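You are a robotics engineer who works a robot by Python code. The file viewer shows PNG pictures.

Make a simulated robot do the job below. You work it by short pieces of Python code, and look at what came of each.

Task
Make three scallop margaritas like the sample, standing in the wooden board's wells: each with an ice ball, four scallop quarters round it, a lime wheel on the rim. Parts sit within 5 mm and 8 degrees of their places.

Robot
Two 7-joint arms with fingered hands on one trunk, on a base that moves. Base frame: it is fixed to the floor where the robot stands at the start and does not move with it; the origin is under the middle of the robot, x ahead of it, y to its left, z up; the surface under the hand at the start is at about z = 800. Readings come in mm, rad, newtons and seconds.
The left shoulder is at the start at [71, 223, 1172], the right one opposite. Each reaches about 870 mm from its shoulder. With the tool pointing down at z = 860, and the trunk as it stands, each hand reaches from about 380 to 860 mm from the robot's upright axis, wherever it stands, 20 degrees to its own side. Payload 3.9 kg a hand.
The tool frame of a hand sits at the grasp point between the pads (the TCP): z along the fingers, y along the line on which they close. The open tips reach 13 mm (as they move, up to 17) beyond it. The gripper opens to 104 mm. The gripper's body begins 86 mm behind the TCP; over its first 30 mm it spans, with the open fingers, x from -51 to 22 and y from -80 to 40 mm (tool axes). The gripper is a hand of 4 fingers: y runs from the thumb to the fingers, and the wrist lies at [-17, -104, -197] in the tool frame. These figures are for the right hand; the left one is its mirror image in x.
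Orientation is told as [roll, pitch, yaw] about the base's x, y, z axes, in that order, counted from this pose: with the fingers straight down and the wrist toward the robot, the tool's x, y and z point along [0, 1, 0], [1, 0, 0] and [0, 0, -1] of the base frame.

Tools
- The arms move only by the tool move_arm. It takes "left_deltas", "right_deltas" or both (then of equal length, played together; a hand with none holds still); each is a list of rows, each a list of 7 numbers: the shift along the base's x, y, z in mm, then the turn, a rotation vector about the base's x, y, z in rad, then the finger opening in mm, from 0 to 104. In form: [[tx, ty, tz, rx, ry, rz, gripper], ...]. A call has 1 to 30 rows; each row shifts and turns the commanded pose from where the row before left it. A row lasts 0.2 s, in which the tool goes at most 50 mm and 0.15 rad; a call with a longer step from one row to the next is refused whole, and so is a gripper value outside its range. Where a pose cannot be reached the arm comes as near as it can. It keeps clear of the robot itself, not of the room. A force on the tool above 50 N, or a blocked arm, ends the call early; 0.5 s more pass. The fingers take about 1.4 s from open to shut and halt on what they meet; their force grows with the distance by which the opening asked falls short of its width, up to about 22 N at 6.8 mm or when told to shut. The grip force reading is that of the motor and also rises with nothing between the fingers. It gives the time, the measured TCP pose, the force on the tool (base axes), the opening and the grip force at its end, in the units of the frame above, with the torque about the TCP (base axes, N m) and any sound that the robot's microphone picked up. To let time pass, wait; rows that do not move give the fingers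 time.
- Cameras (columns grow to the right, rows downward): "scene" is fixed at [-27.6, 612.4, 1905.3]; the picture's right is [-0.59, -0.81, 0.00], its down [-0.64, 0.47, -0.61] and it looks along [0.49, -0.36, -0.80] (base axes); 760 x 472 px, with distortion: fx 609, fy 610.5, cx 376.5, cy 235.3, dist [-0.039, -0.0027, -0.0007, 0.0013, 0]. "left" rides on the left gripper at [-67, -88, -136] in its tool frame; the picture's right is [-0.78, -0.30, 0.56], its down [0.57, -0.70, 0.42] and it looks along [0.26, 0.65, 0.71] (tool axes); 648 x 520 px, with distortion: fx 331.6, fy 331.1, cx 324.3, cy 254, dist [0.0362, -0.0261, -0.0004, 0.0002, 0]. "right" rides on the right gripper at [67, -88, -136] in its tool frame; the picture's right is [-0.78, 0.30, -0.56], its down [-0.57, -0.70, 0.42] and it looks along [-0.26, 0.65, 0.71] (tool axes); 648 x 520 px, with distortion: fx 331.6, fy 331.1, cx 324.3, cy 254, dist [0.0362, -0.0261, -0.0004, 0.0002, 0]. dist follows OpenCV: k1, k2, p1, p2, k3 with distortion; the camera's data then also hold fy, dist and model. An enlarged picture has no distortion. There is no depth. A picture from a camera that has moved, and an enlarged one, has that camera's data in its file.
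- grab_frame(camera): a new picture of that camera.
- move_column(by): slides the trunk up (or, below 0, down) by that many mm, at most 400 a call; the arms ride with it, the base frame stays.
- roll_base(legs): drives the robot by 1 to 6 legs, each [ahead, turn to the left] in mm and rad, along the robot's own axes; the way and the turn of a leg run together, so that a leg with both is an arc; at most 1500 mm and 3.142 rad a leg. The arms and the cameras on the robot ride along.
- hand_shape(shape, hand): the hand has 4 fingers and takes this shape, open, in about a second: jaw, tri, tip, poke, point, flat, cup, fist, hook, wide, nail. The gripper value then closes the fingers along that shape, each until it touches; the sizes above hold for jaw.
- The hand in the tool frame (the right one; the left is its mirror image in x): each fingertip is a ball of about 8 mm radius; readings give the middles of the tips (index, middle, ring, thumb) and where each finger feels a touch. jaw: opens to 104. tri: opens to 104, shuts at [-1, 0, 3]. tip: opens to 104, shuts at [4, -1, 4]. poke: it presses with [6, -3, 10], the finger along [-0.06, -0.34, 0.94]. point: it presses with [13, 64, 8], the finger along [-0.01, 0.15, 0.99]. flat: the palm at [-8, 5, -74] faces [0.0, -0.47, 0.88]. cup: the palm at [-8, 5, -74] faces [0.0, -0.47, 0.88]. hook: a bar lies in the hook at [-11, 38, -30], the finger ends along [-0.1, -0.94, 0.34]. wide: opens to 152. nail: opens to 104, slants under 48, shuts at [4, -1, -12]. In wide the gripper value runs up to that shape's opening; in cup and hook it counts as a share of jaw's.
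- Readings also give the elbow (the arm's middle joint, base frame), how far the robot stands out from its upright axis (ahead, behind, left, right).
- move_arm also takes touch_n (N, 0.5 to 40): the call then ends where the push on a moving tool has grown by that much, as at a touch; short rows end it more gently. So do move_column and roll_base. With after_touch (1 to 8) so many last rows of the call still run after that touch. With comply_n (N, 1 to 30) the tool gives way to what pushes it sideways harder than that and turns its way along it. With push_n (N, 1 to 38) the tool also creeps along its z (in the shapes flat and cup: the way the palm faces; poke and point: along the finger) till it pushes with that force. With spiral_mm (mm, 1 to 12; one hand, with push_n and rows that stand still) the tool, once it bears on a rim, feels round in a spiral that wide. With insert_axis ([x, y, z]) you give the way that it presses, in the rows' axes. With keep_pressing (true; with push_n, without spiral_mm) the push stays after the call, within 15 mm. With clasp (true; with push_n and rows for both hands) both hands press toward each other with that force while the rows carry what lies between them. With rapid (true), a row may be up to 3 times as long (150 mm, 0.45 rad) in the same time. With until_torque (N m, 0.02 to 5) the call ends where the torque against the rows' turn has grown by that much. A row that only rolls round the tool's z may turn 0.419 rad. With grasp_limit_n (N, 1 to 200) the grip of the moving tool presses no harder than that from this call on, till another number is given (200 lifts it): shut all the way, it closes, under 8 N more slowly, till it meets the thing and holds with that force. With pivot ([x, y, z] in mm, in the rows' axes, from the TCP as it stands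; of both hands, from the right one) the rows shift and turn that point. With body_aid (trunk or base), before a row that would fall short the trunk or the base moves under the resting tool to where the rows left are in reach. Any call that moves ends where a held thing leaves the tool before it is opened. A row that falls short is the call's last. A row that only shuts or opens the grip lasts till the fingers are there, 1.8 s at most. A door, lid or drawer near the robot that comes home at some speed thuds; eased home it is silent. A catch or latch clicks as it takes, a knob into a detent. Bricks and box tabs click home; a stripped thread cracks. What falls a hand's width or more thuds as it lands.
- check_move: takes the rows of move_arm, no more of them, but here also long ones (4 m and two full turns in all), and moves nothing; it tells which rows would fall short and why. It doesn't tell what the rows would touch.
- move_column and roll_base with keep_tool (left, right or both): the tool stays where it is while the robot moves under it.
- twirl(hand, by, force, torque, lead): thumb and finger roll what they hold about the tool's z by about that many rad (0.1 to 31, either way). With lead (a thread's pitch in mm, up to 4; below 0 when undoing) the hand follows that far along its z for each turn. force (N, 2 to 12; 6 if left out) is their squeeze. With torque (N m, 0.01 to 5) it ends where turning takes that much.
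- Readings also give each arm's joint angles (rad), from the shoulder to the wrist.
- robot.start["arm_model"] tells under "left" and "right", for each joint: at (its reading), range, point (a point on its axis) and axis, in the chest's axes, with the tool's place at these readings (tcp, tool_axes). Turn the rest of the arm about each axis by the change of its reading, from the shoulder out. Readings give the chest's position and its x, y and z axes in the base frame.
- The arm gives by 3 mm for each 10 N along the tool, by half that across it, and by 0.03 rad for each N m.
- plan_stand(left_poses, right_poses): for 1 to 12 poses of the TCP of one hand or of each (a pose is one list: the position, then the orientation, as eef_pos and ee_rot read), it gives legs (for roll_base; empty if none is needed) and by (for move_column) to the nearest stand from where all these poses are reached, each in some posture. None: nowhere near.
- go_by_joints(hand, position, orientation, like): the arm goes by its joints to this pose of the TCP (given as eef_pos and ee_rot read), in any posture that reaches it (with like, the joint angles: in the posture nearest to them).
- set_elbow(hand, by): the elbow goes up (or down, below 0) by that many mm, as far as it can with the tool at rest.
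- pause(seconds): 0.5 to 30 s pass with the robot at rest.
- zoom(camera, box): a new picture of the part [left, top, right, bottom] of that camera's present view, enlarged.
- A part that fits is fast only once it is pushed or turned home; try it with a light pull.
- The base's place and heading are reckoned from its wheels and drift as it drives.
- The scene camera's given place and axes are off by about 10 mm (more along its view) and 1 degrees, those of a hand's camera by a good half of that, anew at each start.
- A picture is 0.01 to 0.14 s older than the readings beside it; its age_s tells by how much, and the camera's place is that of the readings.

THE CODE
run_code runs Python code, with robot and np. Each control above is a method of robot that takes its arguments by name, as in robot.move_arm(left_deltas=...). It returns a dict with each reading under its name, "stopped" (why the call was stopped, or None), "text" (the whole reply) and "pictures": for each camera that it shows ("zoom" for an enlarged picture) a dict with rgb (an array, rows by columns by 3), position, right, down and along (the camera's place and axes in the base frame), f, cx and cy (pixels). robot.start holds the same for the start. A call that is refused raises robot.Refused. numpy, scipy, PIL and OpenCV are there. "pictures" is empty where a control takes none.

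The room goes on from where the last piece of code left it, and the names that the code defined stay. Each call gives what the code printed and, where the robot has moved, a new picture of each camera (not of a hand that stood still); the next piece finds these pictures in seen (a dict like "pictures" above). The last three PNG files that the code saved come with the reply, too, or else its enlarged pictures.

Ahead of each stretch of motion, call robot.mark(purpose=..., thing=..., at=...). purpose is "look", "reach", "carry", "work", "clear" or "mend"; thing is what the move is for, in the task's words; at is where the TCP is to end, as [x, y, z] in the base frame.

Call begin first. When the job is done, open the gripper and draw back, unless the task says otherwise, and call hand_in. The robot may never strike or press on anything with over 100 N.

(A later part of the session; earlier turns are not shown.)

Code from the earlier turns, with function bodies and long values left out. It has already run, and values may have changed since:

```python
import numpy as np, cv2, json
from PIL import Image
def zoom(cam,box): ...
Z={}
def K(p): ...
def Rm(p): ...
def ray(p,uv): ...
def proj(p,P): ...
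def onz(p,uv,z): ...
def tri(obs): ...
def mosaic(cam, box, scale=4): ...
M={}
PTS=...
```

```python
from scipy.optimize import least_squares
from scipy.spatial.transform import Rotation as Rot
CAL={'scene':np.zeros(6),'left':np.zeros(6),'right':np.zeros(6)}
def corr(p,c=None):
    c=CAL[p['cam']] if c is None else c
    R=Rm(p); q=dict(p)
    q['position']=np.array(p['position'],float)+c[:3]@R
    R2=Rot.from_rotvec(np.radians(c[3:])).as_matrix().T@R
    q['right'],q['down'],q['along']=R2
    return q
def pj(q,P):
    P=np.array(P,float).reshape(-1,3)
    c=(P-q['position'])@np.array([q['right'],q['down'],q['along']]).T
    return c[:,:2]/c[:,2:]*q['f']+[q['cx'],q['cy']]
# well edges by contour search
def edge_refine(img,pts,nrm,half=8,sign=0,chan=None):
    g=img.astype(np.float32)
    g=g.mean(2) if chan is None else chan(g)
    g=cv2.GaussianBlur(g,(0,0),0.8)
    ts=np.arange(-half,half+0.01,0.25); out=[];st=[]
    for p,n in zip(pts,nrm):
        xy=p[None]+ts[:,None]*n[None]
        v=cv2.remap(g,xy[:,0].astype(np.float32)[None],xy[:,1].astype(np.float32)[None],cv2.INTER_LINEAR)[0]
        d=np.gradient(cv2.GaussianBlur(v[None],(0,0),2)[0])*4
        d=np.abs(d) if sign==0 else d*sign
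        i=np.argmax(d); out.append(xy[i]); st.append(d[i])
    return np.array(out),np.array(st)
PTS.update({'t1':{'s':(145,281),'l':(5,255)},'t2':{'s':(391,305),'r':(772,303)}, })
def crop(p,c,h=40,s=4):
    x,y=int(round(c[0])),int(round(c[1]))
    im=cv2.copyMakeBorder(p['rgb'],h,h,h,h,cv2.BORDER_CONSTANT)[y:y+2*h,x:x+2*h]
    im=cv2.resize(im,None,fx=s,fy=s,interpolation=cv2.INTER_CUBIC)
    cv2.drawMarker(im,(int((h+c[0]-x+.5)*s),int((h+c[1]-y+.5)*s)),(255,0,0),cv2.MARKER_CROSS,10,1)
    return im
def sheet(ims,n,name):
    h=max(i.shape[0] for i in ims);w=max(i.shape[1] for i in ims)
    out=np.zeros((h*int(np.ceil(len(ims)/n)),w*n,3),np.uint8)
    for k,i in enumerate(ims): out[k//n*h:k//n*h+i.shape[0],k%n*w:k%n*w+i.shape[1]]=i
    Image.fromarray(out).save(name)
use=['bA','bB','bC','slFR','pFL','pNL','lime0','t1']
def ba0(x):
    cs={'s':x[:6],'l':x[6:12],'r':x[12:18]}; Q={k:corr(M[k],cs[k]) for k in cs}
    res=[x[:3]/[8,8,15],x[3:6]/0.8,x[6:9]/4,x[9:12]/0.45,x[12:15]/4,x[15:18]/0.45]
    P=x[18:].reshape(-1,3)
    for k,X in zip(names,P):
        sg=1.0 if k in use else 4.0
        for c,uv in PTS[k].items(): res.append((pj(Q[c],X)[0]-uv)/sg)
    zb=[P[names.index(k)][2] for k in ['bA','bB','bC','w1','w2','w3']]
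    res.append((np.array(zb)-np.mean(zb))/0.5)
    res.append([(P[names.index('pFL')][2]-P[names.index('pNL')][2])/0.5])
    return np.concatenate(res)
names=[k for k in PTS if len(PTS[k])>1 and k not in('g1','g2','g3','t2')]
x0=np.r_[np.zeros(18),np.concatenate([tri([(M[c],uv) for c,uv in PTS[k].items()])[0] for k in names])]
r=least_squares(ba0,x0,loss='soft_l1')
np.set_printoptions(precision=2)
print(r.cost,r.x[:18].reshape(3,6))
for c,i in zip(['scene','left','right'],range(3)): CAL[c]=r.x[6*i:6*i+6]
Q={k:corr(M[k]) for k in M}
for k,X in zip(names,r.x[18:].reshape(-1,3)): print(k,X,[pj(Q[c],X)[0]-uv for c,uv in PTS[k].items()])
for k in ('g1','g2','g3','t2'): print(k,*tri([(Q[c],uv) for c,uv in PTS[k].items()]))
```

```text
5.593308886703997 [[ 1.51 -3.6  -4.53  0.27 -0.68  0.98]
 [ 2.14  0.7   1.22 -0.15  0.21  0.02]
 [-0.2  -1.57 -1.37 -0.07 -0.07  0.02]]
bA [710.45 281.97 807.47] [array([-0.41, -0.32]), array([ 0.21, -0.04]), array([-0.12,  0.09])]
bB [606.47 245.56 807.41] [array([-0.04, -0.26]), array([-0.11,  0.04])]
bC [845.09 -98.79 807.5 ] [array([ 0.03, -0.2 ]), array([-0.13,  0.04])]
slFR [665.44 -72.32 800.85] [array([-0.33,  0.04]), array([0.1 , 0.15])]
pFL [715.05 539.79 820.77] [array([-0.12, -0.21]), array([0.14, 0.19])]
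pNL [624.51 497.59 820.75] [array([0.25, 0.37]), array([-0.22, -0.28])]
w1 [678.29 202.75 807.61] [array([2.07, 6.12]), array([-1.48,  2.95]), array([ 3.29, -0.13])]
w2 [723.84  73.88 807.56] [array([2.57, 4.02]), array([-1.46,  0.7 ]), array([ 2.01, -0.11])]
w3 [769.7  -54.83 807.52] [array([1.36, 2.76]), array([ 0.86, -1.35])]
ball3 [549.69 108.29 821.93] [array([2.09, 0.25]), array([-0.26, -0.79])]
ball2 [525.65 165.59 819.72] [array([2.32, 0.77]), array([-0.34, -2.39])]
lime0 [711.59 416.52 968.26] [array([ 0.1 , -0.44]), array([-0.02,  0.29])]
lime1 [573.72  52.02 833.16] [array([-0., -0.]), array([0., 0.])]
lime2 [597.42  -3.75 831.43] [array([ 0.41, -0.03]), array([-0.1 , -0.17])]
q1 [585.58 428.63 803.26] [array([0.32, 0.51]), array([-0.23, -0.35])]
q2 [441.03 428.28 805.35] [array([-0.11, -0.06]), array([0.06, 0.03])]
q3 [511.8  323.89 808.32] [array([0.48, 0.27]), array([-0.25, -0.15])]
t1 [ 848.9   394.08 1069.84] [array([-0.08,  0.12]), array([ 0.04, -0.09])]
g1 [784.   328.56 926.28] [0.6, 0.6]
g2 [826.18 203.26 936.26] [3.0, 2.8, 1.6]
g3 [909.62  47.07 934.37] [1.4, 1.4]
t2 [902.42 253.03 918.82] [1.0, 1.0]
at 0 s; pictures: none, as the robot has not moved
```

```python
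def circ(c,R,n=72,a=None):
    a=np.linspace(0,2*np.pi,n,endpoint=False) if a is None else a
    return np.c_[c[0]+R*np.cos(a),c[1]+R*np.sin(a),np.full(len(a),c[2])]
def fit_single(q,uv,z):
    P=onz(q,uv,z)
    r=least_squares(lambda x:np.hypot(P[:,0]-x[0],P[:,1]-x[1])-x[2],[*P[:,:2].mean(0),50],loss='soft_l1')
    return r.x,np.std(r.fun)
# rough rim-top centre lines, clicked
RIM={('g0','s'):[(88,705),(140,617),(220,597),(322,668),(290,745),(185,787),(110,760)],
('g1','s'):[(273,497),(320,427),(395,410),(483,480),(445,545),(360,571),(295,548)],
('g2','s'):[(431,330),(470,265),(540,247),(629,310),(595,372),(520,393),(455,372)],
('g3','s'):[(591,128),(630,75),(690,61),(775,120),(740,170),(675,188),(615,168)],
('g1','l'):[(292,570),(370,430),(495,382),(556,440),(510,540),(420,605),(345,620)],
('g2','l'):[(505,268),(600,140),(735,82),(796,125),(745,220),(640,295),(555,320)],
('g1','r'):[(100,57),(300,105),(440,200),(493,300),(440,385),(320,412),(130,370),(20,305)],
('g2','r'):[(604,410),(640,345),(725,323),(880,375),(981,520),(935,595),(845,620),(680,545)],
('g3','r'):[(1156,600),(1180,545),(1230,527),(1340,580),(1405,710),(1385,760),(1335,777),(1200,700)],
('g0','l'):[(45,800),(100,730),(175,692),(265,725),(270,790),(240,860)]}
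for g in ['g0','g1','g2','g3']:
    obs=[(Q[c],uv) for (gg,c),uv in RIM.items() if gg==g]
    def f(x): 
        return np.concatenate([np.hypot(*(onz(q,uv,x[2])[:,:2]-x[:2]).T)-x[3] for q,uv in obs])
    r=least_squares(f,[*onz(obs[0][0],obs[0][1],940).mean(0),60]); print(g,r.x,np.std(r.fun))
FOOT={('g1','s'):[(357,657),(484,642),(400,697),(470,612)],('g2','s'):[(498,492),(617,478),(555,529),(600,448)],('g3','s'):[(642,298),(753,289),(698,333),(730,259)],
('g1','l'):[(492,757),(647,700),(540,796),(595,659)],('g2','l'):[(671,508),(838,450),(720,542),(785,412)],('g3','l'):[(873,200),(1052,130),(920,232),(1005,103)],
('g1','r'):[(99,580),(381,603),(265,675),(330,530)],('g2','r'):[(590,712),(795,738),(715,807),(660,645)],('g3','r'):[(1038,815),(1186,855),(1135,906),(1090,765)],
('g0','s'):[(195,858),(336,842),(262,906),(300,797)],('g0','l'):[(275,1035),(430,975),(330,1085),(378,926)]}
for g in ['g0','g1','g2','g3']:
    obs=[(Q[c],uv) for (gg,c),uv in FOOT.items() if gg==g]
    def f(x): 
        return np.concatenate([np.hypot(*(onz(q,uv,x[2])[:,:2]-x[:2]).T)-x[3] for q,uv in obs])
    r=least_squares(f,[*onz(obs[0][0],obs[0][1],800).mean(0),35]); print('foot',g,r.x,np.std(r.fun))
WELL={('w1','s'):[(633,630),(768,626),(700,575),(660,587),(745,665)],('w2','s'):[(771,476),(900,472),(835,425),(835,523)],('w3','s'):[(897,335),(1021,332),(957,288),(960,378)],
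('w1','l'):[(849,652),(1083,600),(992,541),(935,713)],('w2','l'):[(1083,365),(1342,300),(1265,249),(1160,416)],
('w1','r'):[(244,1003),(556,1000),(405,884),(405,1123)],('w2','r'):[(744,1110),(967,1120),(848,1009),(862,1222)],('w3','r'):[(1115,1190),(1284,1212),(1185,1105),(1215,1296)]}
for g in ['w1','w2','w3']:
    obs=[(Q[c],uv) for (gg,c),uv in WELL.items() if gg==g]
    def f(x): 
        return np.concatenate([np.hypot(*(onz(q,uv,x[2])[:,:2]-x[:2]).T)-x[3] for q,uv in obs])
    r=least_squares(f,[*onz(obs[0][0],obs[0][1],800).mean(0),35]); print('well',g,r.x,np.std(r.fun))
```

```text
g0 [694.9  468.68 964.97  55.15] 1.0114576428266857
g1 [776.69 330.67 935.16  54.71] 0.8656127893504019
g2 [832.72 202.54 934.39  54.83] 1.070662055962687
g3 [912.69  44.89 933.89  54.97] 0.9634914636890544
foot g0 [692.88 469.26 822.84  36.32] 1.0741684299537015
foot g1 [776.01 330.67 792.38  35.91] 0.8974112493227963
foot g2 [832.46 202.14 791.12  36.01] 0.8883317874948101
foot g3 [915.42  43.37 787.1   36.51] 1.0292918915778264
well w1 [680.62 202.42 809.03  38.09] 0.9369909133593406
well w2 [726.39  73.36 807.47  38.14] 0.8136892722043775
well w3 [769.17 -53.99 811.34  38.06] 0.5018016566434761
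at 0 s; pictures: none, as the robot has not moved
```

```python
X,e=tri([(Q['s'],(208,669)),(Q['l'],(190,792))]);print(X,e)
X2,e=tri([(Q['s'],(284,705)),(Q['l'],(267,830))]);print(X2,e)
c0=np.array([694.9,468.7])
for uv in [(208,669),(284,705),(147,743),(230,779)]:
    P=onz(Q['s'],uv,X[2])[0]; d=P[:2]-c0; print(P,np.hypot(*d),np.degrees(np.arctan2(d[1],d[0])))
d=np.array([711.6,416.5])-c0; print('lime',np.hypot(*d),np.degrees(np.arctan2(d[1],d[0])))
print('board dir',np.degrees(np.arctan2(-98.79-281.97,845.09-710.45)),'plinth',np.degrees(np.arctan2(539.79-497.59,715.05-624.51)))
M['s_s']=mosaic('scene',[170,215,290,330],6)
M['l_s']=mosaic('left',[255,140,365,260],6)
for k in ['s_s','l_s']:
    im=M[k]['rgb']; Image.fromarray(cv2.resize(im,None,fx=2,fy=2,interpolation=cv2.INTER_CUBIC)).save(k+'.png')
```

```text
[726.38 457.23 935.86] [0.4, 0.4]
[684.95 437.54 934.88] [0.5, 0.5]
[726.78 456.96 935.86] 33.97406599702185 -20.209076752772585
[684.77 437.38 935.86] 32.91667238195431 -107.92653022110345
[705.32 501.25 935.86] 34.17569390854087 72.24417016330432
[662.42 478.9  935.86] 34.040688510806326 162.57044094143544
lime 54.806295258847776 -72.25931112062777
board dir -70.52596903152394 plinth 24.989865534522608
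at 0 s; pictures: s_s.png, l_s.png
```

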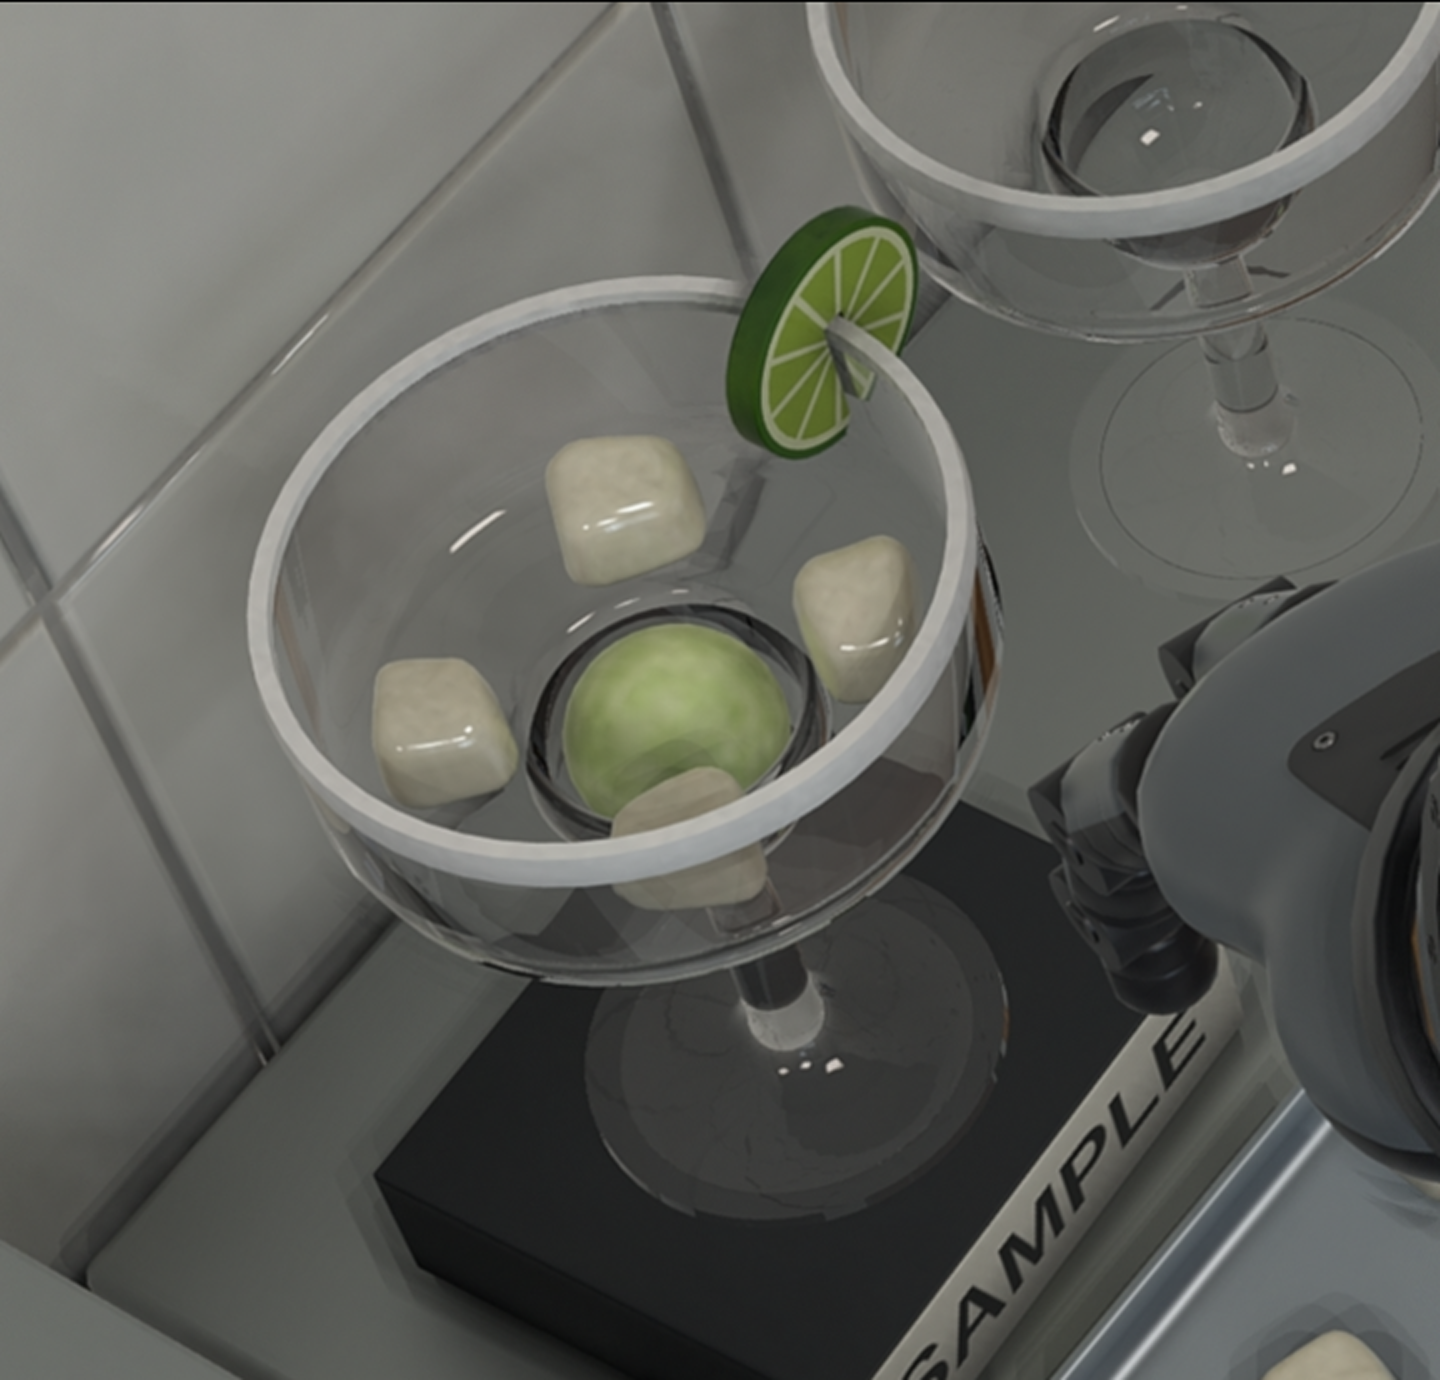

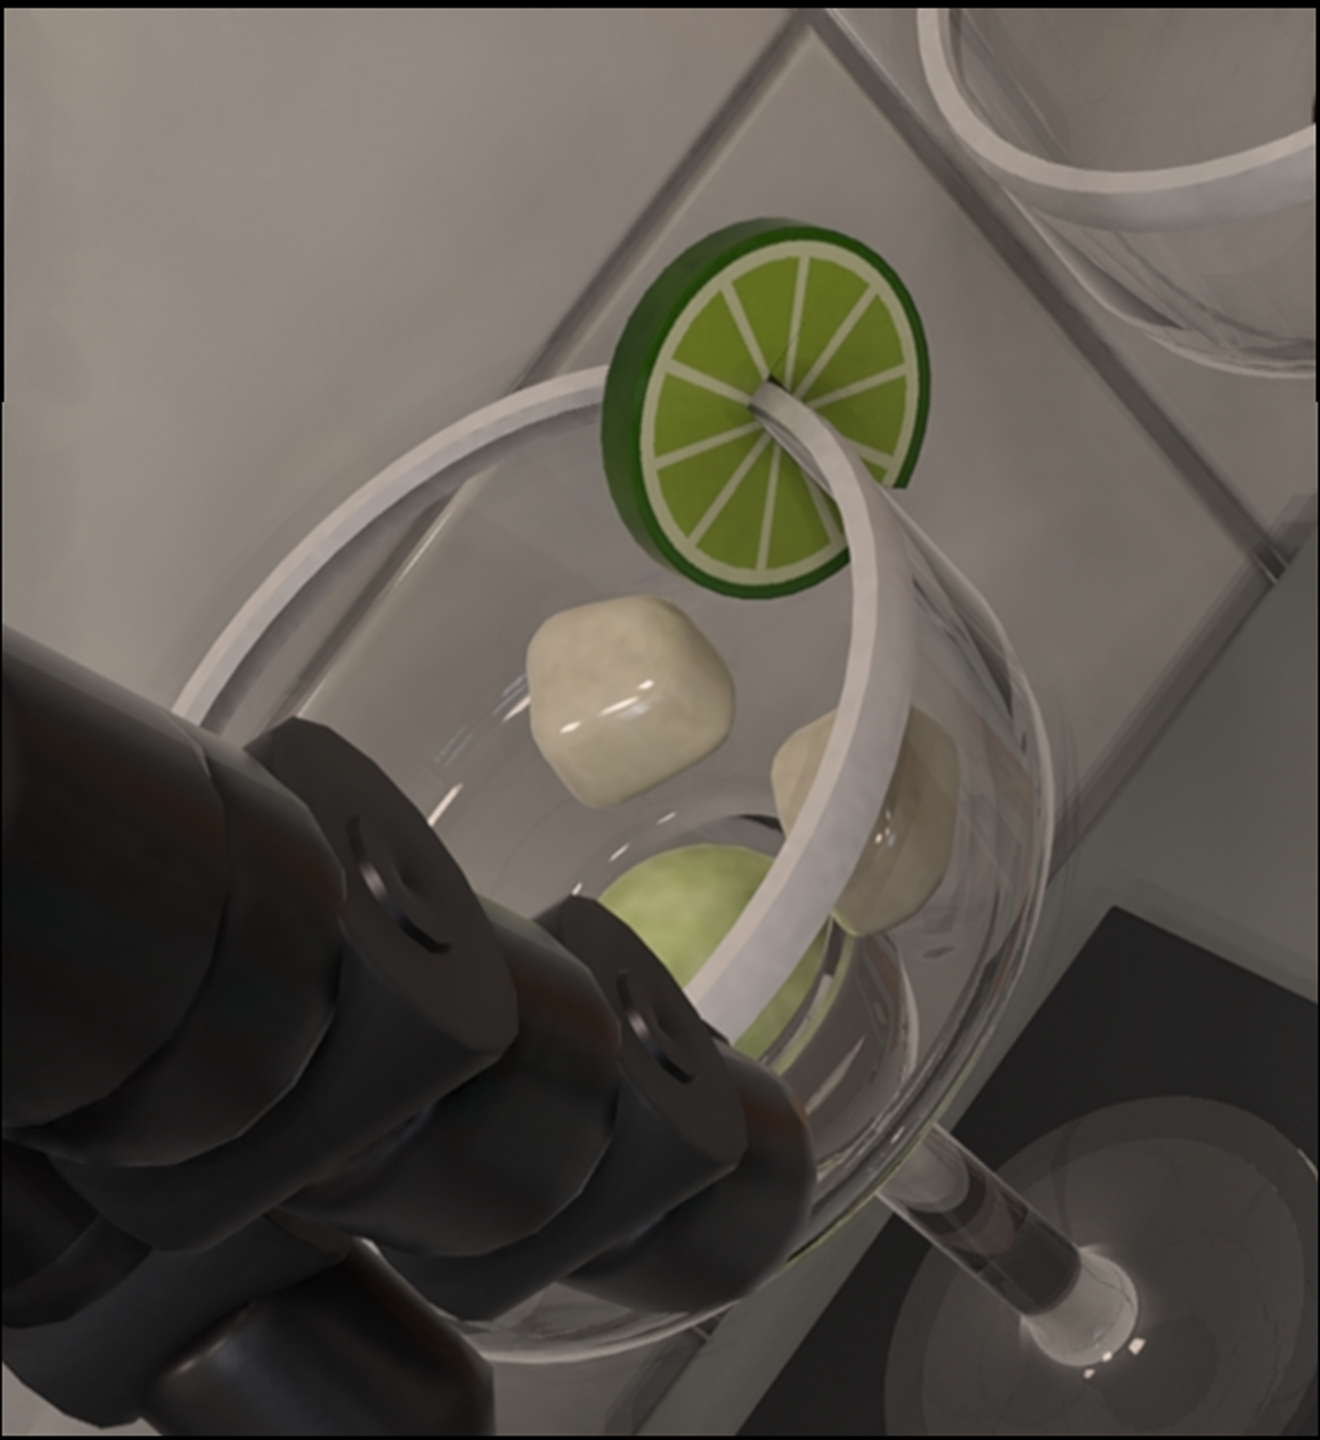

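```python
import time
def on_axis(q,uv,c):
    r=ray(q,uv)[0];o=q['position']; t=((c-o[:2])@r[:2])/(r[:2]@r[:2]); P=o+t*r
    return P[2],np.cross(r[:2]/np.linalg.norm(r[:2]),c-P[:2]),t
qs=corr(M['s_s']);ql=corr(M['l_s'])
z,e,t=on_axis(qs,(677/2,733/2),c0);print('ball',z,e,'R',t*(113/2)/qs['f']*(qs['along']@ray(qs,(338,366))[0])**2)
z,e,t=on_axis(qs,(678/2,722/2),c0);print('wellring',z,e,'R',t*(152/2)/qs['f']*(qs['along']@ray(qs,(338,366))[0])**2)
print('ball R',np.linalg.norm(np.array([549.69,108.29,821.93])-Q['s']['position'])*33/Q['s']['f'])
# wall
for k,uv in [('s',(145,281)),('l',(5,255))]: pass
W=[tri([(Q['s'],(145,281)),(Q['l'],(5,255))]),tri([(Q['s'],(391,305)),(Q['r'],(772,303))]),tri([(Q['s'],(391,305)),(Q['l'],(474,266))]),tri([(Q['s'],(550,142)),(Q['r'],(1183,497))]),tri([(Q['l'],(249,563)),(Q['r'],(190,28))])]
for w in W: print(w)
for c,uv in [('s',(92,851)),('s',(30,920)),('r',(450,478)),('r',(1035,697)),('l',(408,750)),('s',(700,1310)),('l',(1025,1755)),('l',(1535,1055)),('r',(0,1835)),('r',(1590,1745))]:
    print(c,uv,onz(Q[c],uv,791)[0])
z=zoom('scene',[385,55,505,175])
z=zoom('scene',[330,0,760,260])
```

```text
ball 917.4733155237225 0.20648803058078452 R 17.95835745980572
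wellring 920.2023790421101 0.9849855297434843 R 24.113595141344206
ball R 18.039474617435307
(array([ 848.9 ,  394.07, 1069.86]), [0.1, 0.1])
(array([902.42, 253.03, 918.82]), [1.0, 1.0])
(array([906.37, 251.09, 916.25]), [0.5, 0.5])
(array([963.12, 108.18, 918.82]), [0.3, 0.3])
(array([839.12, 396.75, 919.72]), [0.9, 0.9])
s (92, 851) [769.06 540.61 791.  ]
s (30, 920) [750.21 585.79 791.  ]
r (450, 478) [860.1  323.01 791.  ]
r (1035, 697) [949.85 107.51 791.  ]
l (408, 750) [827.91 395.35 791.  ]
s (700, 1310) [363.91 422.75 791.  ]
l (1025, 1755) [372.14 402.89 791.  ]
l (1535, 1055) [463.17 190.48 791.  ]
r (0, 1835) [481.32 143.66 791.  ]
r (1590, 1745) [ 668.23 -306.67  791.  ]
at 0 s; pictures: 054_zoom.png, 055_zoom.png
```

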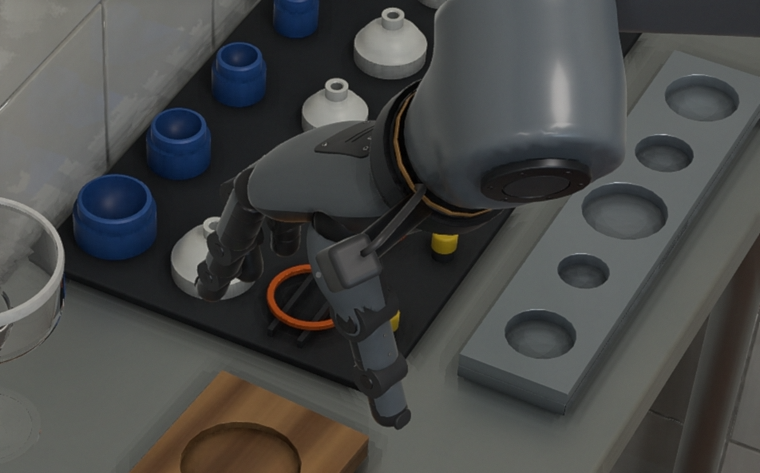

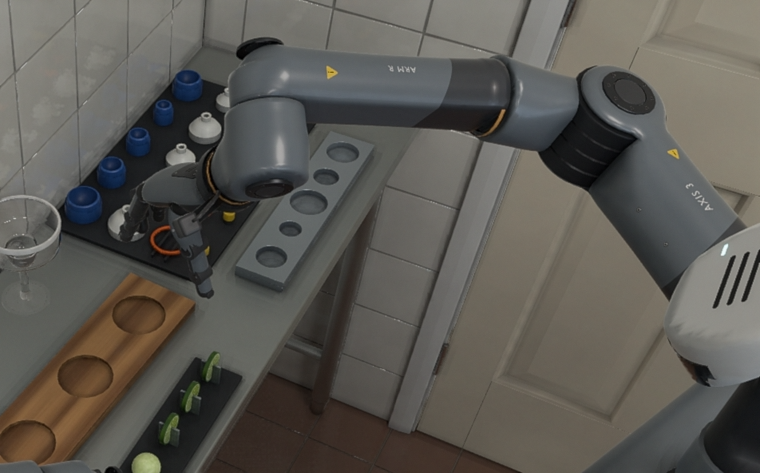

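```python
def plane_of(q,a,b):
    r=ray(q,[a,b]);n=np.cross(r[0],r[1]);n/=np.linalg.norm(n);return n,n@q['position']
n1,d1=plane_of(Q['s'],(0,912),(755,1358)); n2,d2=plane_of(Q['l'],(22,1125),(600,1755))
nT=np.array([np.cos(np.radians(23.3)),np.sin(np.radians(23.3)),0]); tT=np.array([-nT[1],nT[0],0])
for nn in (450,600,750):
    X=np.linalg.solve(np.array([n1,n2,nT]),[d1,d2,nn]); print(X,X@tT)
AM=robot.start['arm_model']
R0=np.array([[0,1,0],[1,0,0],[0,0,-1.]]).T
def Rt(rpy): return Rot.from_euler('xyz',rpy).as_matrix()@R0
def rpy_of(R): return Rot.from_matrix(R@R0.T).as_euler('xyz')
def rod(a,t):
    Kx=np.array([[0,-a[2],a[1]],[a[2],0,-a[0]],[-a[1],a[0],0]]); return np.eye(3)+np.sin(t)*Kx+(1-np.cos(t))*Kx@Kx
AMn={h:dict(at=np.array(m['at']),rg=np.array(m['range']),pt=np.array(m['point']),ax=np.array(m['axis'])/np.linalg.norm(m['axis'],axis=1,keepdims=True),tcp=np.array(m['tcp']),R=np.array(m['tool_axes']).T) for h,m in AM.items()}
def fk(h,q):
    m=AMn[h];R=np.eye(3);p=np.zeros(3);pts=[];axs=[]
    for i in range(7):
        pts.append(R@m['pt'][i]+p);axs.append(R@m['ax'][i])
        Ri=rod(m['ax'][i],q[i]-m['at'][i]); p=p+R@(m['pt'][i]-Ri@m['pt'][i]); R=R@Ri
    return R@m['tcp']+p,R@m['R'],np.array(pts),np.array(axs)
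def ik(h,P,R,q0,it=60,null=0.03):
    m=AMn[h];q=np.array(q0,float);mid=m['rg'].mean(1);hw=(m['rg'][:,1]-m['rg'][:,0])/2
    for k in range(it):
        p,Rr,pts,axs=fk(h,q)
        e=np.r_[(P-p)/300,Rot.from_matrix(R@Rr.T).as_rotvec()]
        J=np.r_[np.cross(axs,p-pts).T/300,axs.T]
        Ji=J.T@np.linalg.inv(J@J.T+1e-3*np.eye(6))
        g=-((q-mid)/hw)**5*(null*5 if k<it-8 else 0)
        dq=Ji@e+(np.eye(7)-Ji@J)@g
        dq*=min(1,0.3/max(1e-9,np.abs(dq).max()))
        q=np.clip(q+dq,m['rg'][:,0]+.02,m['rg'][:,1]-.02)
    p,Rr,pts,axs=fk(h,q)
    return q,np.linalg.norm(P-p)+300*np.linalg.norm(Rot.from_matrix(R@Rr.T).as_rotvec()),np.min(np.minimum(q-m['rg'][:,0],m['rg'][:,1]-q)),pts
D=np.radians
def tr(h,P,yaw,base,dz=0,tilt=0,pitch=0):
    R=Rt([0,0,D(yaw)])@Rot.from_euler('y',D(tilt)).as_matrix()@Rot.from_euler('x',D(pitch)).as_matrix()
    q,e,mg,pts=ik(h,np.array(P)-[base,0,1172.5+dz],R,AMn[h]['at']); return q,e,mg,pts+[base,0,1172.5+dz]
for base,dz in [(180,0),(220,0),(220,80),(260,60)]:
    print('base',base,dz)
    for h,P,yaw in [('left',(833,202,915),-37),('left',(777,331,915),-40),('left',(913,45,915),-60),('left',(769,-54,930),-60),
                ('left',(800,-65,915),-108),('left',(800,-65,915),72),('left',(681,202,915),-108),('left',(681,202,915),72),('left',(681,202,915),-18),
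                ('left',(441,428,805),-90),('left',(441,428,805),0),('left',(441,428,805),60),('left',(460,320,805),-90),('left',(460,320,805),0),('left',(460,320,805),60),
                ('right',(502,222,822),23),('right',(502,222,822),60),('right',(681,202,900),23),('right',(574,52,845),23),('right',(621,-60,845),23),('right',(787,-107,960),18)]:
        q,e,mg,pts=tr(h,P,yaw,base,dz); print(' ',h,P,yaw,'err %.0f margin %.2f'%(e,mg),q,'elbow',pts[3].round())
```

```text
8 -0.36  2.49 -0.64 -1.46  1.21] elbow [ 52. 244. 954.]
  right (502, 222, 822) 23 err 0 margin 0.37 [ 1.88 -0.03 -1.76  1.63 -2.13  1.1  -1.22] elbow [ 523.  -77. 1234.]
  right (502, 222, 822) 60 err 0 margin 0.59 [ 1.73  0.18 -1.74  1.71 -2.22  0.71 -1.9 ] elbow [ 551. -145. 1215.]
  right (681, 202, 900) 23 err 0 margin 0.67 [ 1.79  0.27 -1.67  1.38 -1.94  0.93 -1.83] elbow [ 552. -161. 1243.]
  right (574, 52, 845) 23 err 0 margin 0.41 [ 1.62  0.67 -1.73  2.1  -2.37  1.09 -1.47] elbow [ 550. -288. 1225.]
  right (621, -60, 845) 23 err 0 margin 0.33 [ 1.28  1.14 -1.52  2.18 -2.39  0.94 -1.91] elbow [ 476. -423. 1187.]
  right (787, -107, 960) 18 err 0 margin 0.52 [ 1.49  1.16 -1.48  1.68 -1.8   0.84 -2.48] elbow [ 481. -412. 1236.]
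base 220 0
  left (833, 202, 915) -37 err 0 margin 0.64 [ 0.57  0.95 -0.52  1.87  1.08 -1.15  0.09] elbow [ 451.  434. 1046.]
  left (777, 331, 915) -40 err 0 margin 0.59 [ 0.22  1.11 -0.12  1.92  1.34 -1.19 -0.26] elbow [ 367.  476. 1051.]
  left (913, 45, 915) -60 err 0 margin 0.87 [ 1.04  0.55 -0.77  1.28  1.28 -1.14 -0.35] elbow [ 564.  306. 1077.]
  left (769, -54, 930) -60 err 0 margin 0.63 [ 0.95  0.64 -0.94  1.88  1.03 -1.15  0.23] elbow [ 544.  336. 1060.]
  left (800, -65, 915) -108 err 0 margin 0.65 [ 1.16  0.42 -0.9   1.29  1.67 -1.36 -0.95] elbow [ 582.  260. 1095.]
  left (800, -65, 915) 72 err 0 margin 0.24 [ 1.71  0.16 -1.68  1.22  1.49 -1.76  2.62] elbow [ 590.  139. 1209.]
  left (681, 202, 915) -108 err 0 margin 0.51 [ 0.56  1.19 -0.5   2.    1.92 -1.44 -1.12] elbow [ 425.  473. 1097.]
  left (681, 202, 915) 72 err 0 margin 0.15 [ 1.41  1.18 -1.61  2.36  1.16 -1.83  2.75] elbow [ 514.  423. 1216.]
  left (681, 202, 915) -18 err 0 margin 0.04 [ 0.03  1.02 -0.31  2.47  0.64 -1.31  0.62] elbow [ 326.  464. 1014.]
  left (441, 428, 805) -90 err 0 margin 0.34 [-0.81  0.88  0.54  2.17  1.72 -1.59 -1.63] elbow [ 123.  438. 1058.]
  left (441, 428, 805) 0 err 33 margin 0.02 [-0.83 -0.05  0.58  2.49  0.81 -1.29 -0.57] elbow [ 87. 201. 958.]
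  left (441, 428, 805) 60 err 34 margin 0.02 [-0.96  0.    0.07  2.49 -0.29 -1.18  0.85] elbow [ 63. 196. 982.]
  left (460, 320, 805) -90 err 0 margin 0.09 [-0.79  0.88  0.34  2.42  1.57 -1.44 -1.36] elbow [ 127.  435. 1049.]
  left (460, 320, 805) 0 err 165 margin 0.02 [-1.13  0.07  0.    2.49  0.35 -0.99 -0.25] elbow [  29.  200. 1024.]
  left (460, 320, 805) 60 err 46 margin 0.02 [-0.98  0.25 -0.39  2.49 -0.67 -1.36  1.29] elbow [ 48. 249. 999.]
  right (502, 222, 822) 23 err 0 margin 0.31 [ 1.92 -0.09 -1.74  1.68 -2.12  1.16 -1.13] elbow [ 551.  -58. 1239.]
  right (502, 222, 822) 60 err 0 margin 0.54 [ 1.74  0.14 -1.72  1.79 -2.29  0.8  -1.78] elbow [ 587. -131. 1215.]
  right (681, 202, 900) 23 err 0 margin 0.67 [ 1.83  0.27 -1.67  1.5  -1.98  0.98 -1.7 ] elbow [ 589. -158. 1255.]
  right (574, 52, 845) 23 err 0 margin 0.32 [ 1.69  0.6  -1.77  2.19 -2.39  1.15 -1.31] elbow [ 593. -264. 1239.]
  right (621, -60, 845) 23 err 0 margin 0.20 [ 1.24  1.16 -1.5   2.31 -2.47  1.02 -1.83] elbow [ 509. -430. 1181.]
  right (787, -107, 960) 18 err 0 margin 0.63 [ 1.48  1.24 -1.46  1.84 -1.86  0.87 -2.37] elbow [ 504. -428. 1241.]
base 220 80
  left (833, 202, 915) -37 err 0 margin 0.75 [ 0.45  0.82 -0.52  1.77  0.95 -1.06 -0.01] elbow [ 436.  412. 1082.]
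  left (777, 331, 915) -40 err 0 margin 0.68 [ 0.16  0.95 -0.17  1.83  1.2  -1.12 -0.37] elbow [ 359.  452. 1087.]
  left (913, 45, 915) -60 err 0 margin 0.86 [ 0.95  0.45 -0.77  1.15  1.22 -1.04 -0.45] elbow [ 554.  288. 1124.]
  left (769, -54, 930) -60 err 0 margin 0.73 [ 0.78  0.55 -0.96  1.78  0.88 -1.07  0.13] elbow [ 519.  322. 1090.]
  left (800, -65, 915) -108 err 0 margin 0.71 [ 1.06  0.33 -0.92  1.17  1.58 -1.3  -1.07] elbow [ 570.  244. 1139.]
  left (800, -65, 915) 72 err 0 margin 0.05 [ 1.17 -0.04 -1.22  0.99  0.67 -1.96  2.41] elbow [ 556.  130. 1140.]
  left (681, 202, 915) -108 err 0 margin 0.59 [ 0.46  1.08 -0.57  1.92  1.76 -1.39 -1.21] elbow [ 418.  460. 1137.]
  left (681, 202, 915) 72 err 86 margin 0.02 [ 0.18  0.31 -0.62  2.   -0.31 -1.99  1.73] elbow [371. 291. 981.]
  left (681, 202, 915) -18 err 0 margin 0.18 [-0.09  0.8  -0.4   2.34  0.42 -1.21  0.47] elbow [ 291.  424. 1043.]
  left (441, 428, 805) -90 err 0 margin 0.42 [-0.73  0.88  0.31  2.    1.6  -1.46 -1.74] elbow [ 139.  437. 1119.]
  left (441, 428, 805) 0 err 0 margin 0.18 [-0.84 -0.04  0.45  2.33  0.76 -1.08 -0.66] elbow [  86.  202. 1039.]
  left (441, 428, 805) 60 err 0 margin 0.20 [-0.96  0.09  0.01  2.29 -0.38 -0.99  1.05] elbow [  59.  218. 1064.]
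  left (460, 320, 805) -90 err 0 margin 0.27 [-0.71  0.85  0.11  2.24  1.43 -1.32 -1.48] elbow [ 140.  430. 1107.]
  left (460, 320, 805) 0 err 0 margin 0.08 [-1.07  0.2  -0.06  2.44  0.28 -0.75 -0.14] elbow [  34.  238. 1096.]
  left (460, 320, 805) 60 err 0 margin 0.20 [-0.91  0.41 -0.41  2.31 -0.65 -1.26  1.56] elbow [  62.  297. 1076.]
  right (502, 222, 822) 23 err 0 margin 0.20 [ 1.68 -0.2  -1.85  1.53 -2.32  1.16 -1.12] elbow [ 550.  -55. 1244.]
  right (502, 222, 822) 60 err 0 margin 0.38 [ 1.52  0.05 -1.81  1.65 -2.48  0.78 -1.78] elbow [ 582. -128. 1223.]
  right (681, 202, 900) 23 err 0 margin 0.56 [ 1.72  0.16 -1.77  1.4  -2.12  0.91 -1.61] elbow [ 590. -138. 1289.]
  right (574, 52, 845) 23 err 0 margin 0.28 [ 1.56  0.46 -1.9   2.05 -2.58  1.12 -1.21] elbow [ 600. -238. 1267.]
  right (621, -60, 845) 23 err 0 margin 0.16 [ 1.04  1.05 -1.52  2.18 -2.7   0.98 -1.81] elbow [ 508. -421. 1202.]
  right (787, -107, 960) 18 err 0 margin 0.72 [ 1.42  1.15 -1.58  1.8  -2.04  0.75 -2.24] elbow [ 521. -417. 1296.]
base 260 60
  left (833, 202, 915) -37 err 0 margin 0.56 [ 0.35  0.89 -0.47  1.96  0.93 -1.11  0.07] elbow [ 447.  432. 1065.]
  left (777, 331, 915) -40 err 0 margin 0.51 [ 0.01  0.99 -0.06  2.    1.21 -1.15 -0.32] elbow [ 361.  464. 1073.]
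  left (913, 45, 915) -60 err 0 margin 0.93 [ 0.86  0.57 -0.78  1.44  1.17 -1.08 -0.29] elbow [ 574.  326. 1095.]
  left (769, -54, 930) -60 err 0 margin 0.55 [ 0.75  0.6  -0.96  1.96  0.83 -1.13  0.24] elbow [ 549.  340. 1069.]
  left (800, -65, 915) -108 err 0 margin 0.73 [ 1.    0.45 -0.93  1.45  1.56 -1.28 -0.91] elbow [ 601.  280. 1113.]
  left (800, -65, 915) 72 err 0 margin 0.15 [ 1.47  0.16 -1.58  1.34  1.25 -1.85  2.73] elbow [ 631.  159. 1204.]
  left (681, 202, 915) -108 err 0 margin 0.41 [ 0.34  1.17 -0.47  2.1   1.78 -1.37 -1.15] elbow [ 427.  478. 1128.]
  left (681, 202, 915) 72 err 2 margin 0.02 [ 0.92  1.1  -1.38  2.39  0.83 -1.99  2.74] elbow [ 527.  438. 1172.]
  left (681, 202, 915) -18 err 0 margin 0.03 [-0.23  0.78 -0.33  2.49  0.38 -1.27  0.44] elbow [ 295.  419. 1021.]
  left (441, 428, 805) -90 err 0 margin 0.30 [-0.85  0.76  0.44  2.11  1.58 -1.55 -1.77] elbow [ 142.  410. 1101.]
  left (441, 428, 805) 0 err 0 margin 0.10 [-0.91 -0.14  0.55  2.41  0.86 -1.15 -0.78] elbow [ 117.  172. 1032.]
  left (441, 428, 805) 60 err 0 margin 0.05 [-1.11  0.    0.03  2.39 -0.34 -0.91  0.96] elbow [  78.  184. 1075.]
  left (460, 320, 805) -90 err 0 margin 0.16 [-0.85  0.72  0.23  2.36  1.39 -1.42 -1.53] elbow [ 137.  397. 1092.]
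  left (460, 320, 805) 0 err 31 margin 0.02 [-1.13 -0.02 -0.    2.49  0.44 -0.82 -0.45] elbow [  76.  175. 1080.]
  left (460, 320, 805) 60 err 0 margin 0.08 [-1.07  0.54 -0.44  2.42 -0.68 -1.23  1.69] elbow [  76.  321. 1106.]
  right (502, 222, 822) 23 err 0 margin 0.15 [ 1.76 -0.25 -1.8   1.61 -2.27  1.23 -1.04] elbow [ 579.  -38. 1240.]
  right (502, 222, 822) 60 err 0 margin 0.38 [ 1.61  0.   -1.79  1.75 -2.48  0.87 -1.65] elbow [ 618. -108. 1222.]
  right (681, 202, 900) 23 err 0 margin 0.57 [ 1.79  0.17 -1.75  1.54 -2.11  0.98 -1.5 ] elbow [ 627. -134. 1292.]
  right (574, 52, 845) 23 err 0 margin 0.34 [ 1.71  0.37 -1.94  2.15 -2.52  1.19 -1.03] elbow [ 639. -199. 1279.]
  right (621, -60, 845) 23 err 0 margin 0.13 [ 1.06  1.08 -1.55  2.33 -2.73  1.08 -1.73] elbow [ 545. -427. 1191.]
  right (787, -107, 960) 18 err 0 margin 0.54 [ 1.4   1.25 -1.51  1.97 -2.08  0.83 -2.18] elbow [ 540. -435. 1283.]
at 0 s; pictures: none, as the robot has not moved
```

```python
for nn in (450,600,750):
    X=np.linalg.solve(np.array([n1,n2,nT]),[d1,d2,nn]); print('counter edge',X,X@tT)
def seg(p,uv,rad):
    x,y=int(uv[0]),int(uv[1]);x0,y0=max(x-rad,0),max(y-rad,0)
    im=p['rgb'][y0:y+rad,x0:x+rad].astype(np.float32)
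    if im.shape[0]<5 or im.shape[1]<5: return None
    im=cv2.GaussianBlur(im,(0,0),0.8)
    ch=(im[...,0]-im[...,2])/(im.mean(2)+10)
    s=im[...,0]-0.8*im[...,2]
    bg=np.median(np.r_[s[0],s[-1],s[:,0],s[:,-1]])
    c=s[max(y-y0-rad//4,0):y-y0+rad//4,max(x-x0-rad//4,0):x-x0+rad//4]
    fg=np.percentile(c,40)
    m=(s>bg+(fg-bg)*0.35).astype(np.uint8)
    m=cv2.morphologyEx(m,cv2.MORPH_OPEN,np.ones((5,5),np.uint8))
    cs,_=cv2.findContours(m,cv2.RETR_EXTERNAL,cv2.CHAIN_APPROX_NONE)
    if not cs: return None
    c=max(cs,key=lambda c:cv2.pointPolygonTest(c,(float(x-x0),float(y-y0)),True))
    return cv2.convexHull(c)[:,0].astype(float)+[x0,y0]
LQ=[(621,1026),(565,1167),(512,1251),(631,1238),(679,1343),(766,1155),(951,1163),(887,1290),(1076,1292),(990,1391),(887,1458),(782,1543)]
ims=[]
HULL=[]
for i,uv in enumerate(LQ):
    P=onz(Q['l'],uv,804)[0]; us=pj(Q['s'],P)[0]
    hl=seg(Q['l'],uv,70); hs=seg(Q['s'],us,42) if i not in(0,5,7,8) else None
    HULL.append((hl,hs)); print(i,P,P@nT,P@tT)
    for q,h,u,r_ in((Q['l'],hl,uv,70),(Q['s'],hs,us,35)):
        if h is None: continue
        x,y=int(u[0]),int(u[1]);s=105/r_
        im=cv2.resize(q['rgb'][y-r_:y+r_,x-r_:x+r_],None,fx=s,fy=s,interpolation=cv2.INTER_CUBIC)
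        cv2.polylines(im,[((h-[x-r_,y-r_]+.5)*s).astype(np.int32)],True,(255,0,0),1); cv2.putText(im,str(i),(3,14),0,0.5,(255,255,0)); ims.append(im)
sheet(ims,5,'seg.png')
```

```text
counter edge [302.23 435.9  895.01] 280.804748618592
counter edge [440.8  493.36 894.04] 278.76362718792785
counter edge [579.38 550.81 893.06] 276.72250575726366
0 [621.88 383.63 804.  ] 722.9055479073688 106.36405912495226
1 [585.   428.49 804.  ] 706.7806263797266 162.15440655581853
2 [568.01 460.68 804.  ] 703.9030687943568 198.4355438994256
3 [548.01 420.95 804.  ] 669.8226153635675 169.85428621028282
4 [508.1  424.96 804.  ] 634.7515570350719 189.32323266222176
5 [547.79 367.69 804.  ] 648.5480442502771 121.02583181380881
6 [513.4  323.54 804.  ] 599.5053754653217 94.08197562667327
7 [489.69 361.52 804.  ] 592.7473431436997 138.34287864868008
8 [463.03 319.52 804.  ] 551.6579352560849 110.31404957219831
9 [450.9  354.78 804.  ] 554.4573089948116 147.49766242854514
10 [448.19 389.36 804.  ] 565.647933083668 180.32394223611828
11 [441.35 428.52 804.  ] 574.8509730513271 218.99581777400303
at 0 s; pictures: seg.png
```

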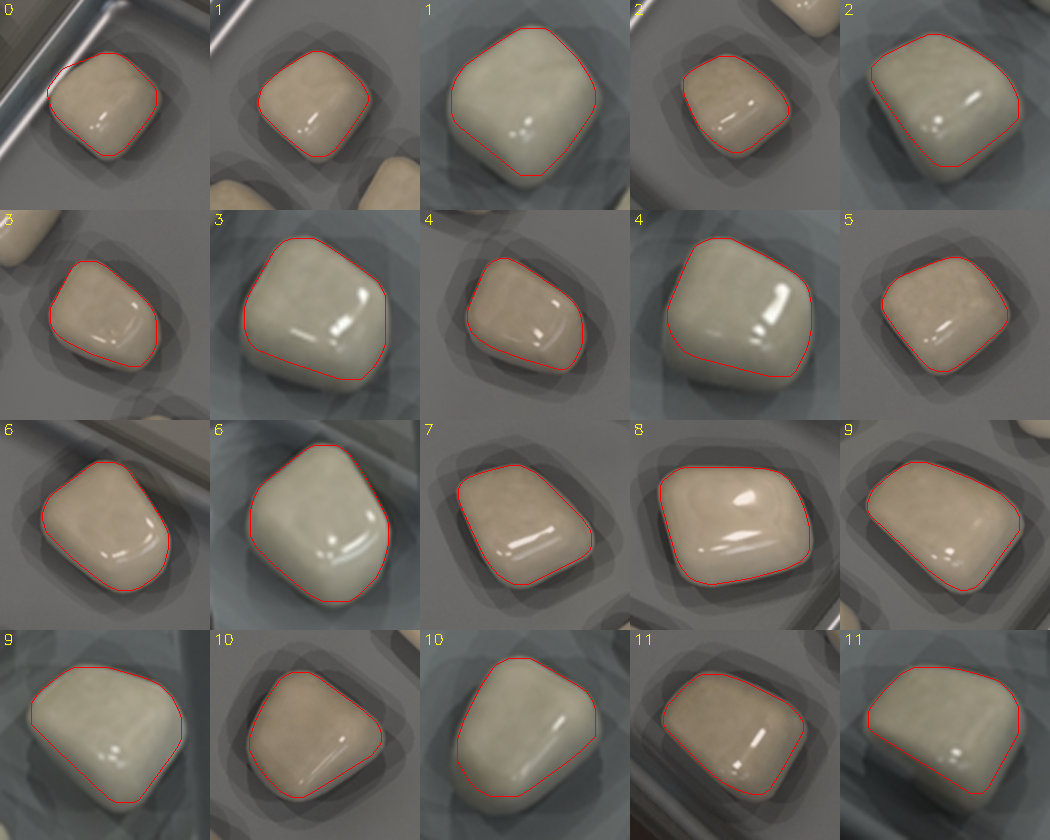

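```python
def seg(p,uv,rad,fr=0.5):
    x,y=int(uv[0]),int(uv[1]);x0,y0=max(x-rad,0),max(y-rad,0)
    im=p['rgb'][y0:y+rad,x0:x+rad].astype(np.float32)
    if im.shape[0]<5 or im.shape[1]<5: return None
    im=cv2.GaussianBlur(im,(0,0),0.9)
    s=(im[...,0]+0.3*im[...,1]-1.3*im[...,2])/(im.mean(2)+15)
    bg=np.median(np.r_[s[0],s[-1],s[:,0],s[:,-1]])
    c=s[max(y-y0-rad//4,0):y-y0+rad//4,max(x-x0-rad//4,0):x-x0+rad//4]
    fg=np.percentile(c,50)
    m=(s>bg+(fg-bg)*fr).astype(np.uint8)
    m=cv2.morphologyEx(m,cv2.MORPH_OPEN,cv2.getStructuringElement(cv2.MORPH_ELLIPSE,(max(3,rad//6*2+1),)*2))
    cs,_=cv2.findContours(m,cv2.RETR_EXTERNAL,cv2.CHAIN_APPROX_NONE)
    if not cs: return None
    c=max(cs,key=lambda c:cv2.pointPolygonTest(c,(float(x-x0),float(y-y0)),True))
    return cv2.convexHull(c)[:,0].astype(float)+[x0,y0]
def tile(q,u,r_,polys,label='',sz=160):
    x,y=int(u[0]),int(u[1]);s=sz/2/r_
    im=cv2.copyMakeBorder(q['rgb'],r_,r_,r_,r_,cv2.BORDER_CONSTANT)[max(y,0):max(y,0)+2*r_,max(x,0):max(x,0)+2*r_]
    im=cv2.resize(im,(sz,sz),interpolation=cv2.INTER_CUBIC if s>1 else cv2.INTER_AREA)
    for h,col in polys:
        if h is not None: cv2.polylines(im,[(((h-[x-r_,y-r_]+.5)*s-.5)*16).astype(np.int32)],True,col,1,cv2.LINE_AA,4)
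    cv2.putText(im,str(label),(3,14),0,0.5,(255,255,0)); return im
NA=32
def sup_planes(q,h):
    a=np.linspace(0,2*np.pi,NA,endpoint=False); d=np.c_[np.cos(a),np.sin(a)]
    s=(h@d.T).max(0)+0.3
    m=np.c_[d*q['f'],d@[q['cx'],q['cy']]-s]@np.array([q['right'],q['down'],q['along']])
    m/=np.linalg.norm(m,axis=1,keepdims=True)
    return m,m@q['position']
HULL=[];ims=[]
for i,uv in enumerate(LQ):
    P=onz(Q['l'],uv,804)[0]; us=pj(Q['s'],P)[0]
    hl=seg(Q['l'],uv,70); hs=seg(Q['s'],us,42) if i not in(0,5,7,8) else None
    HULL.append([(Q['l'],hl,uv,70)]+([(Q['s'],hs,us,35)] if hs is not None else []))
def hsup(V,rho,m): 
    d=m@V.T; return np.log(np.exp((d-d.max(1,keepdims=True))/0.5).sum(1))*0.5+d.max(1)+rho
def Rz(a): return np.array([[np.cos(a),-np.sin(a),0],[np.sin(a),np.cos(a),0],[0,0,1]])
PL=[tuple(np.concatenate(t) for t in zip(*[sup_planes(q,h) for q,h,_,_ in H])) for H in HULL]
def res1(pl,V,rho,c,yaw): m,d=pl; return hsup(V,rho,m@Rz(yaw))+m@c-d
V0=np.array([[sx*6,sy*4.5,sz*3.5] for sx in(-1,1) for sy in(-1,1) for sz in(-1,1)],float)
def fitpose(pl,V,rho,c,z,starts):
    out=[]
    for y0 in starts:
        r=least_squares(lambda x:res1(pl,V,rho,np.r_[x[:2],z],x[2]),[c[0],c[1],y0],loss='soft_l1',f_scale=0.3); out.append((r.cost,r.x))
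    return sorted(out,key=lambda t:t[0])
V=V0.copy();rho=4.;zq=804;poses=np.array([[*onz(Q['l'],uv,804)[0][:2],0] for uv in LQ])
for it in range(5):
    poses=np.array([fitpose(pl,V,rho,p,zq,D(np.arange(0,360,45)))[0][1] for pl,p in zip(PL,poses)])
    def f(x):
        V=x[:24].reshape(8,3);P=x[26:].reshape(-1,3)
        return np.concatenate([res1(pl,V,x[24],np.r_[p[:2],x[25]],p[2]) for pl,p in zip(PL,P)]+[(V-V0).ravel()*0.05,V.mean(0)*5,(V[::2,2]-V[::2,2].mean())*2])
    r=least_squares(f,np.r_[V.ravel(),rho,zq,poses.ravel()],loss='soft_l1',f_scale=0.3)
    V=r.x[:24].reshape(8,3);rho=r.x[24];zq=r.x[25];poses=r.x[26:].reshape(-1,3);print(r.cost,rho,zq)
print(V); print(np.c_[poses[:,:2],np.degrees(poses[:,2])%360])
SPH=np.array([[np.cos(a)*np.cos(b),np.sin(a)*np.cos(b),np.sin(b)] for a in np.linspace(0,6.283,24,endpoint=False) for b in np.linspace(-1.57,1.57,13)])
def outline(q,V,rho,c,R):
    P=(V[:,None]+SPH[None]*(rho+0.15)).reshape(-1,3)@R.T+c
    return cv2.convexHull(pj(q,P).astype(np.float32))[:,0]
for i,(H,p) in enumerate(zip(HULL,poses)):
    for q,h,u,r_ in H: ims.append(tile(q,u,r_,[(h,(255,0,0)),(outline(q,V,rho,np.r_[p[:2],zq],Rz(p[2])),(0,255,0))],i))
sheet(ims,7,'seg.png')
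```

```text
61.87446615314352 5.463219202608397 806.0492986704448
24.869747973778644 4.613404419829769 805.3499351729699
24.869747963833518 4.6134059713385955 805.3498973119672
24.869747962780856 4.613408748588082 805.3499184895084
24.86974796300856 4.6134050299595994 805.349916166292
[[-5.95 -5.36 -4.55]
 [-5.2  -4.46  4.4 ]
 [-6.56  4.59 -4.11]
 [-6.37  5.32  5.08]
 [ 6.69 -2.8  -4.89]
 [ 4.19 -2.16  4.32]
 [ 7.23  0.6  -4.53]
 [ 5.98  4.27  4.29]]
[[621.42 382.77 281.56]
 [584.93 428.11 281.63]
 [569.4  460.13   6.48]
 [547.05 421.31 204.19]
 [507.1  425.18 207.87]
 [547.48 367.01 268.46]
 [512.59 323.58 178.02]
 [491.19 361.07 356.5 ]
 [463.02 319.64 243.08]
 [452.56 354.4   19.94]
 [448.76 390.82 104.98]
 [443.02 428.07  27.39]]
at 0 s; pictures: seg.png
```

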